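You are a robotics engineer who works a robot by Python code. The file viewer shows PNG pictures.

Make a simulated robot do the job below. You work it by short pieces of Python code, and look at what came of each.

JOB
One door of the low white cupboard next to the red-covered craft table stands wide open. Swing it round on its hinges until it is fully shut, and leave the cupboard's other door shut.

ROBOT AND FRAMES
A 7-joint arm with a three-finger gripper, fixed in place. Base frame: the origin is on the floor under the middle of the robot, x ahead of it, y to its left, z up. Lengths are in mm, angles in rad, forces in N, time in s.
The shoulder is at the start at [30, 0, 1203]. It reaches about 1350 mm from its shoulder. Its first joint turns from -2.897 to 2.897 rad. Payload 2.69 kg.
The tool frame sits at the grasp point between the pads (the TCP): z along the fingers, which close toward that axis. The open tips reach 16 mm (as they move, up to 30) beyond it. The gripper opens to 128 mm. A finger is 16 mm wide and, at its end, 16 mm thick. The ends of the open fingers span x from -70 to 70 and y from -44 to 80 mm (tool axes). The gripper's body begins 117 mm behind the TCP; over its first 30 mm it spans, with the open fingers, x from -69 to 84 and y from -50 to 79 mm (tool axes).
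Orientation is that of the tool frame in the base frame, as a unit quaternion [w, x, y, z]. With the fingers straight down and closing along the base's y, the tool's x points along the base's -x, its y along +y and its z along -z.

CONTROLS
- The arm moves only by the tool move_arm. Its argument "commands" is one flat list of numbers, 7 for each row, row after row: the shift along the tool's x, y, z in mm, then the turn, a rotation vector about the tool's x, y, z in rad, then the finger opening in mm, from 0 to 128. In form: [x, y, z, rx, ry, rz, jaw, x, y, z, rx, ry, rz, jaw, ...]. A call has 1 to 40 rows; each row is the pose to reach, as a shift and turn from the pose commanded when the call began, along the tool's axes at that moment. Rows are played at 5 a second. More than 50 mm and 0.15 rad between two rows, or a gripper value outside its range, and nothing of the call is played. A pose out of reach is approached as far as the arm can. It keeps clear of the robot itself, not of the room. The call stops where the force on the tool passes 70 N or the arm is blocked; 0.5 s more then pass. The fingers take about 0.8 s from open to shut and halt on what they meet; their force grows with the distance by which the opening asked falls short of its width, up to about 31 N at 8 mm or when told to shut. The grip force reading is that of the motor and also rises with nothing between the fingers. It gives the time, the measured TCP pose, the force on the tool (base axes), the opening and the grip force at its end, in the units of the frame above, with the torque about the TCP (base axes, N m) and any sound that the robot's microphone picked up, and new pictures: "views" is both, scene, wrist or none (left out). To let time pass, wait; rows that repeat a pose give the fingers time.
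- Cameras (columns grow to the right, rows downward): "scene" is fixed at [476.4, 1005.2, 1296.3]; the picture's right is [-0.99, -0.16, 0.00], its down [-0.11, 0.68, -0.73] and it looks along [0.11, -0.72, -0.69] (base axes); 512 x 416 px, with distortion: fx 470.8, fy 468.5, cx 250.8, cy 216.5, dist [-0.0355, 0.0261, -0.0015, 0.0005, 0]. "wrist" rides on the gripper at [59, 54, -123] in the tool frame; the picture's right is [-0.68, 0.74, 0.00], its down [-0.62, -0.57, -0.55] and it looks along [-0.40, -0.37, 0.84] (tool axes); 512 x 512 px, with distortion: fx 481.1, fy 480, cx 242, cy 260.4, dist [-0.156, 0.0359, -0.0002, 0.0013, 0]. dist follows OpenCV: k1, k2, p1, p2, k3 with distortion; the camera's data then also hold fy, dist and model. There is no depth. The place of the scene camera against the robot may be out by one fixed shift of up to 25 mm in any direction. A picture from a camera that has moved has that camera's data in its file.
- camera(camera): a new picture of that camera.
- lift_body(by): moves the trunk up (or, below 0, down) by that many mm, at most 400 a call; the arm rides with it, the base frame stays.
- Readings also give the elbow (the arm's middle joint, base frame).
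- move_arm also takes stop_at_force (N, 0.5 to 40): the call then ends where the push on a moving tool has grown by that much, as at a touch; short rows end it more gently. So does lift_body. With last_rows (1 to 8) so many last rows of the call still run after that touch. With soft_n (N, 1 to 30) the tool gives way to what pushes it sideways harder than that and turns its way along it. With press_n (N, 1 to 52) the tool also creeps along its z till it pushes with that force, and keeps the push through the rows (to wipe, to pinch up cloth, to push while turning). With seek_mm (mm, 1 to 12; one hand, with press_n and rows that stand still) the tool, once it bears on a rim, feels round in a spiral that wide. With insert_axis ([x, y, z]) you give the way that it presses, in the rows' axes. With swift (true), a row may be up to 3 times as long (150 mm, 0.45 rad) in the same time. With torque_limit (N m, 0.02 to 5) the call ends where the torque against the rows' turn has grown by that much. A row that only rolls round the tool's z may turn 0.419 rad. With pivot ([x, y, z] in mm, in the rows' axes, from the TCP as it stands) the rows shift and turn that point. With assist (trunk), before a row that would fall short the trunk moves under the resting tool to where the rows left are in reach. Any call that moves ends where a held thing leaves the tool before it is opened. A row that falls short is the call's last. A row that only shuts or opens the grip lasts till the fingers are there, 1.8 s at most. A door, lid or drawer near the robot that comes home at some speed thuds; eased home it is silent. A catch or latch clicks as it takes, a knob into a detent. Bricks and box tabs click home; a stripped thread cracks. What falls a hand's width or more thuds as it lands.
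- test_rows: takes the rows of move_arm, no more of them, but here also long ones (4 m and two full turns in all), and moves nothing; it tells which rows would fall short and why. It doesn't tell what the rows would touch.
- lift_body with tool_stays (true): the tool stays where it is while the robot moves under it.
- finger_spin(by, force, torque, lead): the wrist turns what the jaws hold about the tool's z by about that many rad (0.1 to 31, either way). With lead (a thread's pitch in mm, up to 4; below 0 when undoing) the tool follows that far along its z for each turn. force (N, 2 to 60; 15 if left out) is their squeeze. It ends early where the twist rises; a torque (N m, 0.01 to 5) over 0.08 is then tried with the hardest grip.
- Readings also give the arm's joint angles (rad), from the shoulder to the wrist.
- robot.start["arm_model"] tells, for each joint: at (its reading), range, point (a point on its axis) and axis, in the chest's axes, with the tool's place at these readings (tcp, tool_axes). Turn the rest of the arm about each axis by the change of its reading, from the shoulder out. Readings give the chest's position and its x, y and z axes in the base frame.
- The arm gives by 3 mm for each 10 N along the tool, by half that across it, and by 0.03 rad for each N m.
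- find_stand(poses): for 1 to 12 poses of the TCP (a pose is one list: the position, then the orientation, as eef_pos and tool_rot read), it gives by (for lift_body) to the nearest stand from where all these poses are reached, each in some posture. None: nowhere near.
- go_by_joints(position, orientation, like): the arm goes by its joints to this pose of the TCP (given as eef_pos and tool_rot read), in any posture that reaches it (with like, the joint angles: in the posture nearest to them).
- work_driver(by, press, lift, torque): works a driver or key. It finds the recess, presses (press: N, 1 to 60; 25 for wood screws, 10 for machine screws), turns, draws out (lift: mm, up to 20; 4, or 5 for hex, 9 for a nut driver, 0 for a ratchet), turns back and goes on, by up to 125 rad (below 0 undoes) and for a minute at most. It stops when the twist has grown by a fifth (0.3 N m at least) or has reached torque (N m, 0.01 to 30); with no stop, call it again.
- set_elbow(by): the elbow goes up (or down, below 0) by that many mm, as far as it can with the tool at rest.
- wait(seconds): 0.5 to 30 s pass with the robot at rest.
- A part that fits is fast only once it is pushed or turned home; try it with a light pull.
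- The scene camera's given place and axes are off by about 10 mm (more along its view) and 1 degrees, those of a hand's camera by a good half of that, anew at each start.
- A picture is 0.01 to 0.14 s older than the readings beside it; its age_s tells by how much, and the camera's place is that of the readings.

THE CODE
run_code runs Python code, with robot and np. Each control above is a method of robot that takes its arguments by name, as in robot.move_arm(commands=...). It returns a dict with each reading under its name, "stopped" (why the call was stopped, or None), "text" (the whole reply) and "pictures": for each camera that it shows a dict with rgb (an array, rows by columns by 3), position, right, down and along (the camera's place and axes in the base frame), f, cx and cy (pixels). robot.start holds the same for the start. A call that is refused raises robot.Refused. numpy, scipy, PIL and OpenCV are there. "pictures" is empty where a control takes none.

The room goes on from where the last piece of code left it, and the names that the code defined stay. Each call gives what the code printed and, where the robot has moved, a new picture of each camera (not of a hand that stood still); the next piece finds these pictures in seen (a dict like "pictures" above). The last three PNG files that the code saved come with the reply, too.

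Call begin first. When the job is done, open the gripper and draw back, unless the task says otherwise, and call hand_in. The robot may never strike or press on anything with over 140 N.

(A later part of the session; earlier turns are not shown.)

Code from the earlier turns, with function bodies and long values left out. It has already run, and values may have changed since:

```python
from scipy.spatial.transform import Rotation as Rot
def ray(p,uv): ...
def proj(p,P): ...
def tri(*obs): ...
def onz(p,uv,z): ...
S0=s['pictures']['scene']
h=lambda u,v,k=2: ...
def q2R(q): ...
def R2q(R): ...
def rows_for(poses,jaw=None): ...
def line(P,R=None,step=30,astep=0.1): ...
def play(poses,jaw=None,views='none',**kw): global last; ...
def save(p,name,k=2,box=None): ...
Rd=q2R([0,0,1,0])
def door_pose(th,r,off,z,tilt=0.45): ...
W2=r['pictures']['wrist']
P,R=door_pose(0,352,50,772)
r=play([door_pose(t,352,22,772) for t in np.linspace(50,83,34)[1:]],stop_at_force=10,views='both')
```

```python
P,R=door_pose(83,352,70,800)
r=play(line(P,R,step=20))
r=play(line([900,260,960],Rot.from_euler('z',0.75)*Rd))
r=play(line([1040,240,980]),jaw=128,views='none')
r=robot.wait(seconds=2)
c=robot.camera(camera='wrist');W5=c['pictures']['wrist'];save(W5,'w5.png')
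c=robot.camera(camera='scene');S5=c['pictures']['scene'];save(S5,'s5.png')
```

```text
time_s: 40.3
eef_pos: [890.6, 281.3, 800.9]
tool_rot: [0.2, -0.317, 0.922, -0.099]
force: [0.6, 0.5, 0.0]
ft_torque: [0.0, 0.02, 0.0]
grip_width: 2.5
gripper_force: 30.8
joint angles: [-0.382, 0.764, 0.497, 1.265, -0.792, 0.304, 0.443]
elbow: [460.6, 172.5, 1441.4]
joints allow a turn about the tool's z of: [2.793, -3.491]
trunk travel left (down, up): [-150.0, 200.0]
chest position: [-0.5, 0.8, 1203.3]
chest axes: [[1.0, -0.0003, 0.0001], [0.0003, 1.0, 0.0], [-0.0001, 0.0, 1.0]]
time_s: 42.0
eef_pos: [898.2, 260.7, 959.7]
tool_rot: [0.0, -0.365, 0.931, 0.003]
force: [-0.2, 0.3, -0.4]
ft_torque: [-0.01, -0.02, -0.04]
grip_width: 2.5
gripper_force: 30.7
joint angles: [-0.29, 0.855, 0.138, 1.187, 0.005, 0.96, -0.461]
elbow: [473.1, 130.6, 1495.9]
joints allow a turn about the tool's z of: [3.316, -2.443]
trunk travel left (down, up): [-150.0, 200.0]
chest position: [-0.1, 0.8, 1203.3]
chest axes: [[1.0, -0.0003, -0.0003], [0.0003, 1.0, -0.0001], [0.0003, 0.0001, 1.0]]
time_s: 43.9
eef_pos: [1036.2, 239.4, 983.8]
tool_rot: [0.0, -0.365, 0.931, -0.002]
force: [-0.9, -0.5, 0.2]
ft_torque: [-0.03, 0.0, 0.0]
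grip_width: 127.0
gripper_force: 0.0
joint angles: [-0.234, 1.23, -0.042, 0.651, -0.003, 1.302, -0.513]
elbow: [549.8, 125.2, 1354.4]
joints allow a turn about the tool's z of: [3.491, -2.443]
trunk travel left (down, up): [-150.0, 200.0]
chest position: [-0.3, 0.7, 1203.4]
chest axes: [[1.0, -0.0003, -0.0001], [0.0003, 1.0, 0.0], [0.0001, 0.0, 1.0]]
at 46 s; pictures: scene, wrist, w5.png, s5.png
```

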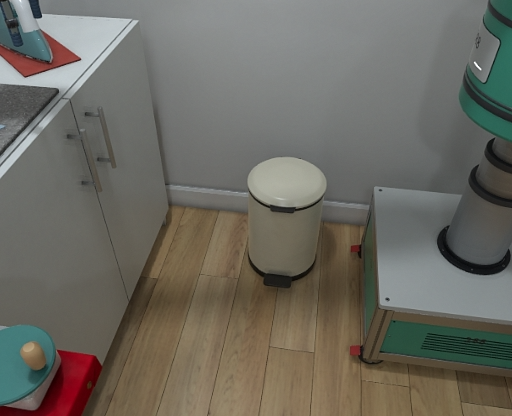

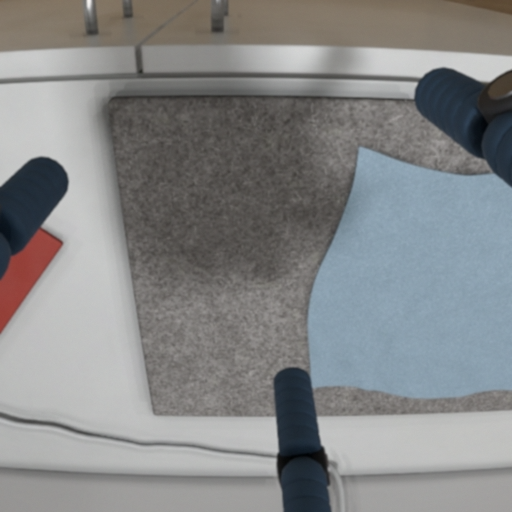

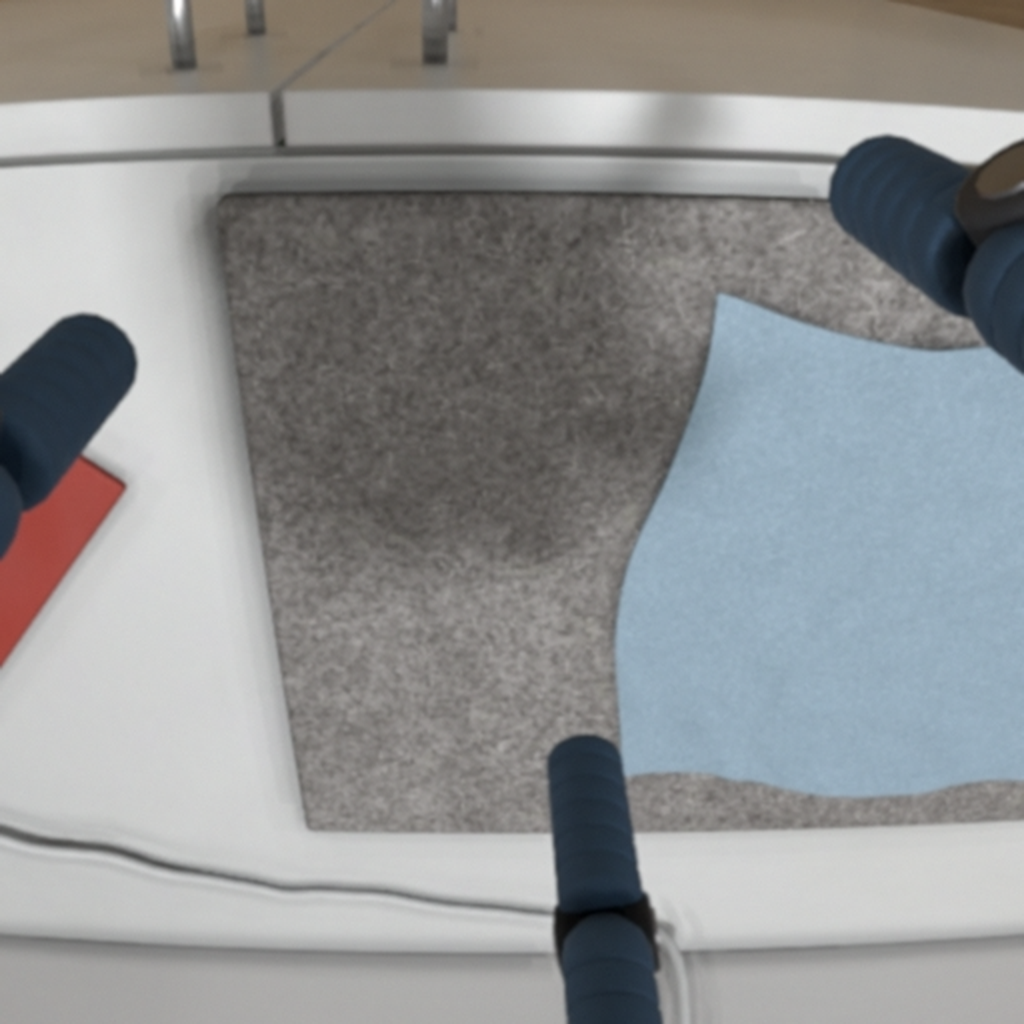

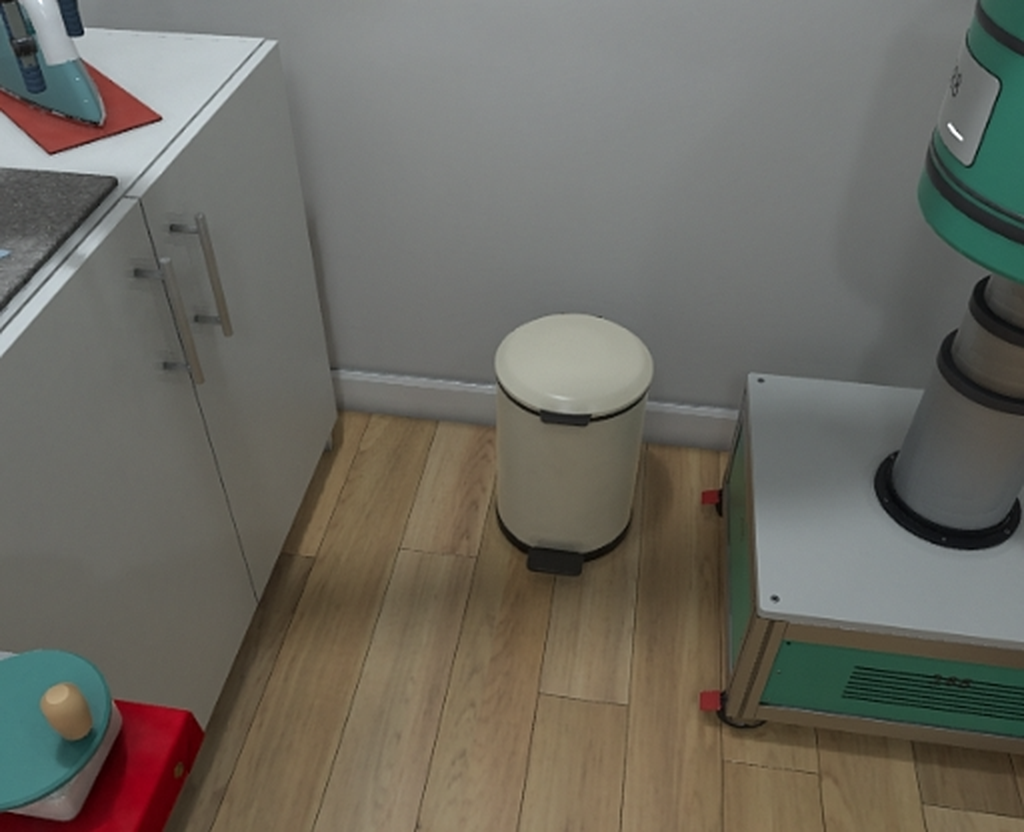

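```python
print('step between door faces',onz(W5,h(270,92),800)[0]-onz(W5,h(286,91),800)[0])
r=play(line([680,300,1030],Rot.from_euler('z',0.6)*Rd))
r=robot.wait(seconds=3)
```

```text
step between door faces 0.1754747870168103
time_s: 49.0
eef_pos: [675.7, 300.2, 1029.8]
tool_rot: [0.001, -0.296, 0.955, -0.002]
force: [-0.5, 0.0, 0.1]
ft_torque: [0.0, -0.03, -0.02]
grip_width: 127.0
gripper_force: 0.1
joint angles: [-0.438, 0.408, 0.3, 1.655, -0.007, 0.777, -0.155]
elbow: [320.3, 136.7, 1638.5]
joints allow a turn about the tool's z of: [3.142, -2.793]
trunk travel left (down, up): [-150.0, 200.0]
chest position: [-0.8, 0.3, 1207.5]
chest axes: [[1.0, -0.0002, 0.0001], [0.0002, 1.0, 0.0001], [-0.0001, -0.0001, 1.0]]
at 52 s; pictures: scene, wrist
```

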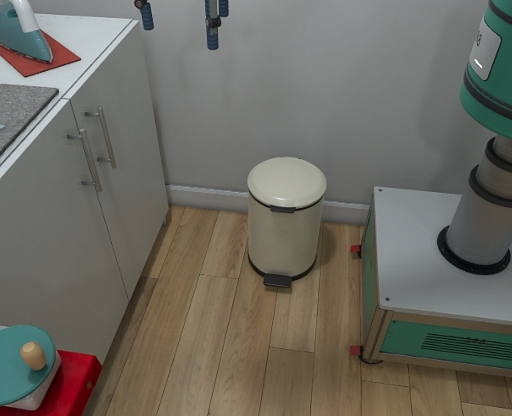

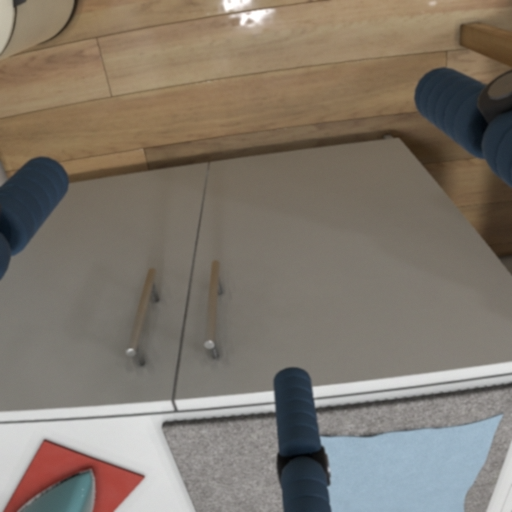

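Request:
hand_in()

```text
Handed in.
```

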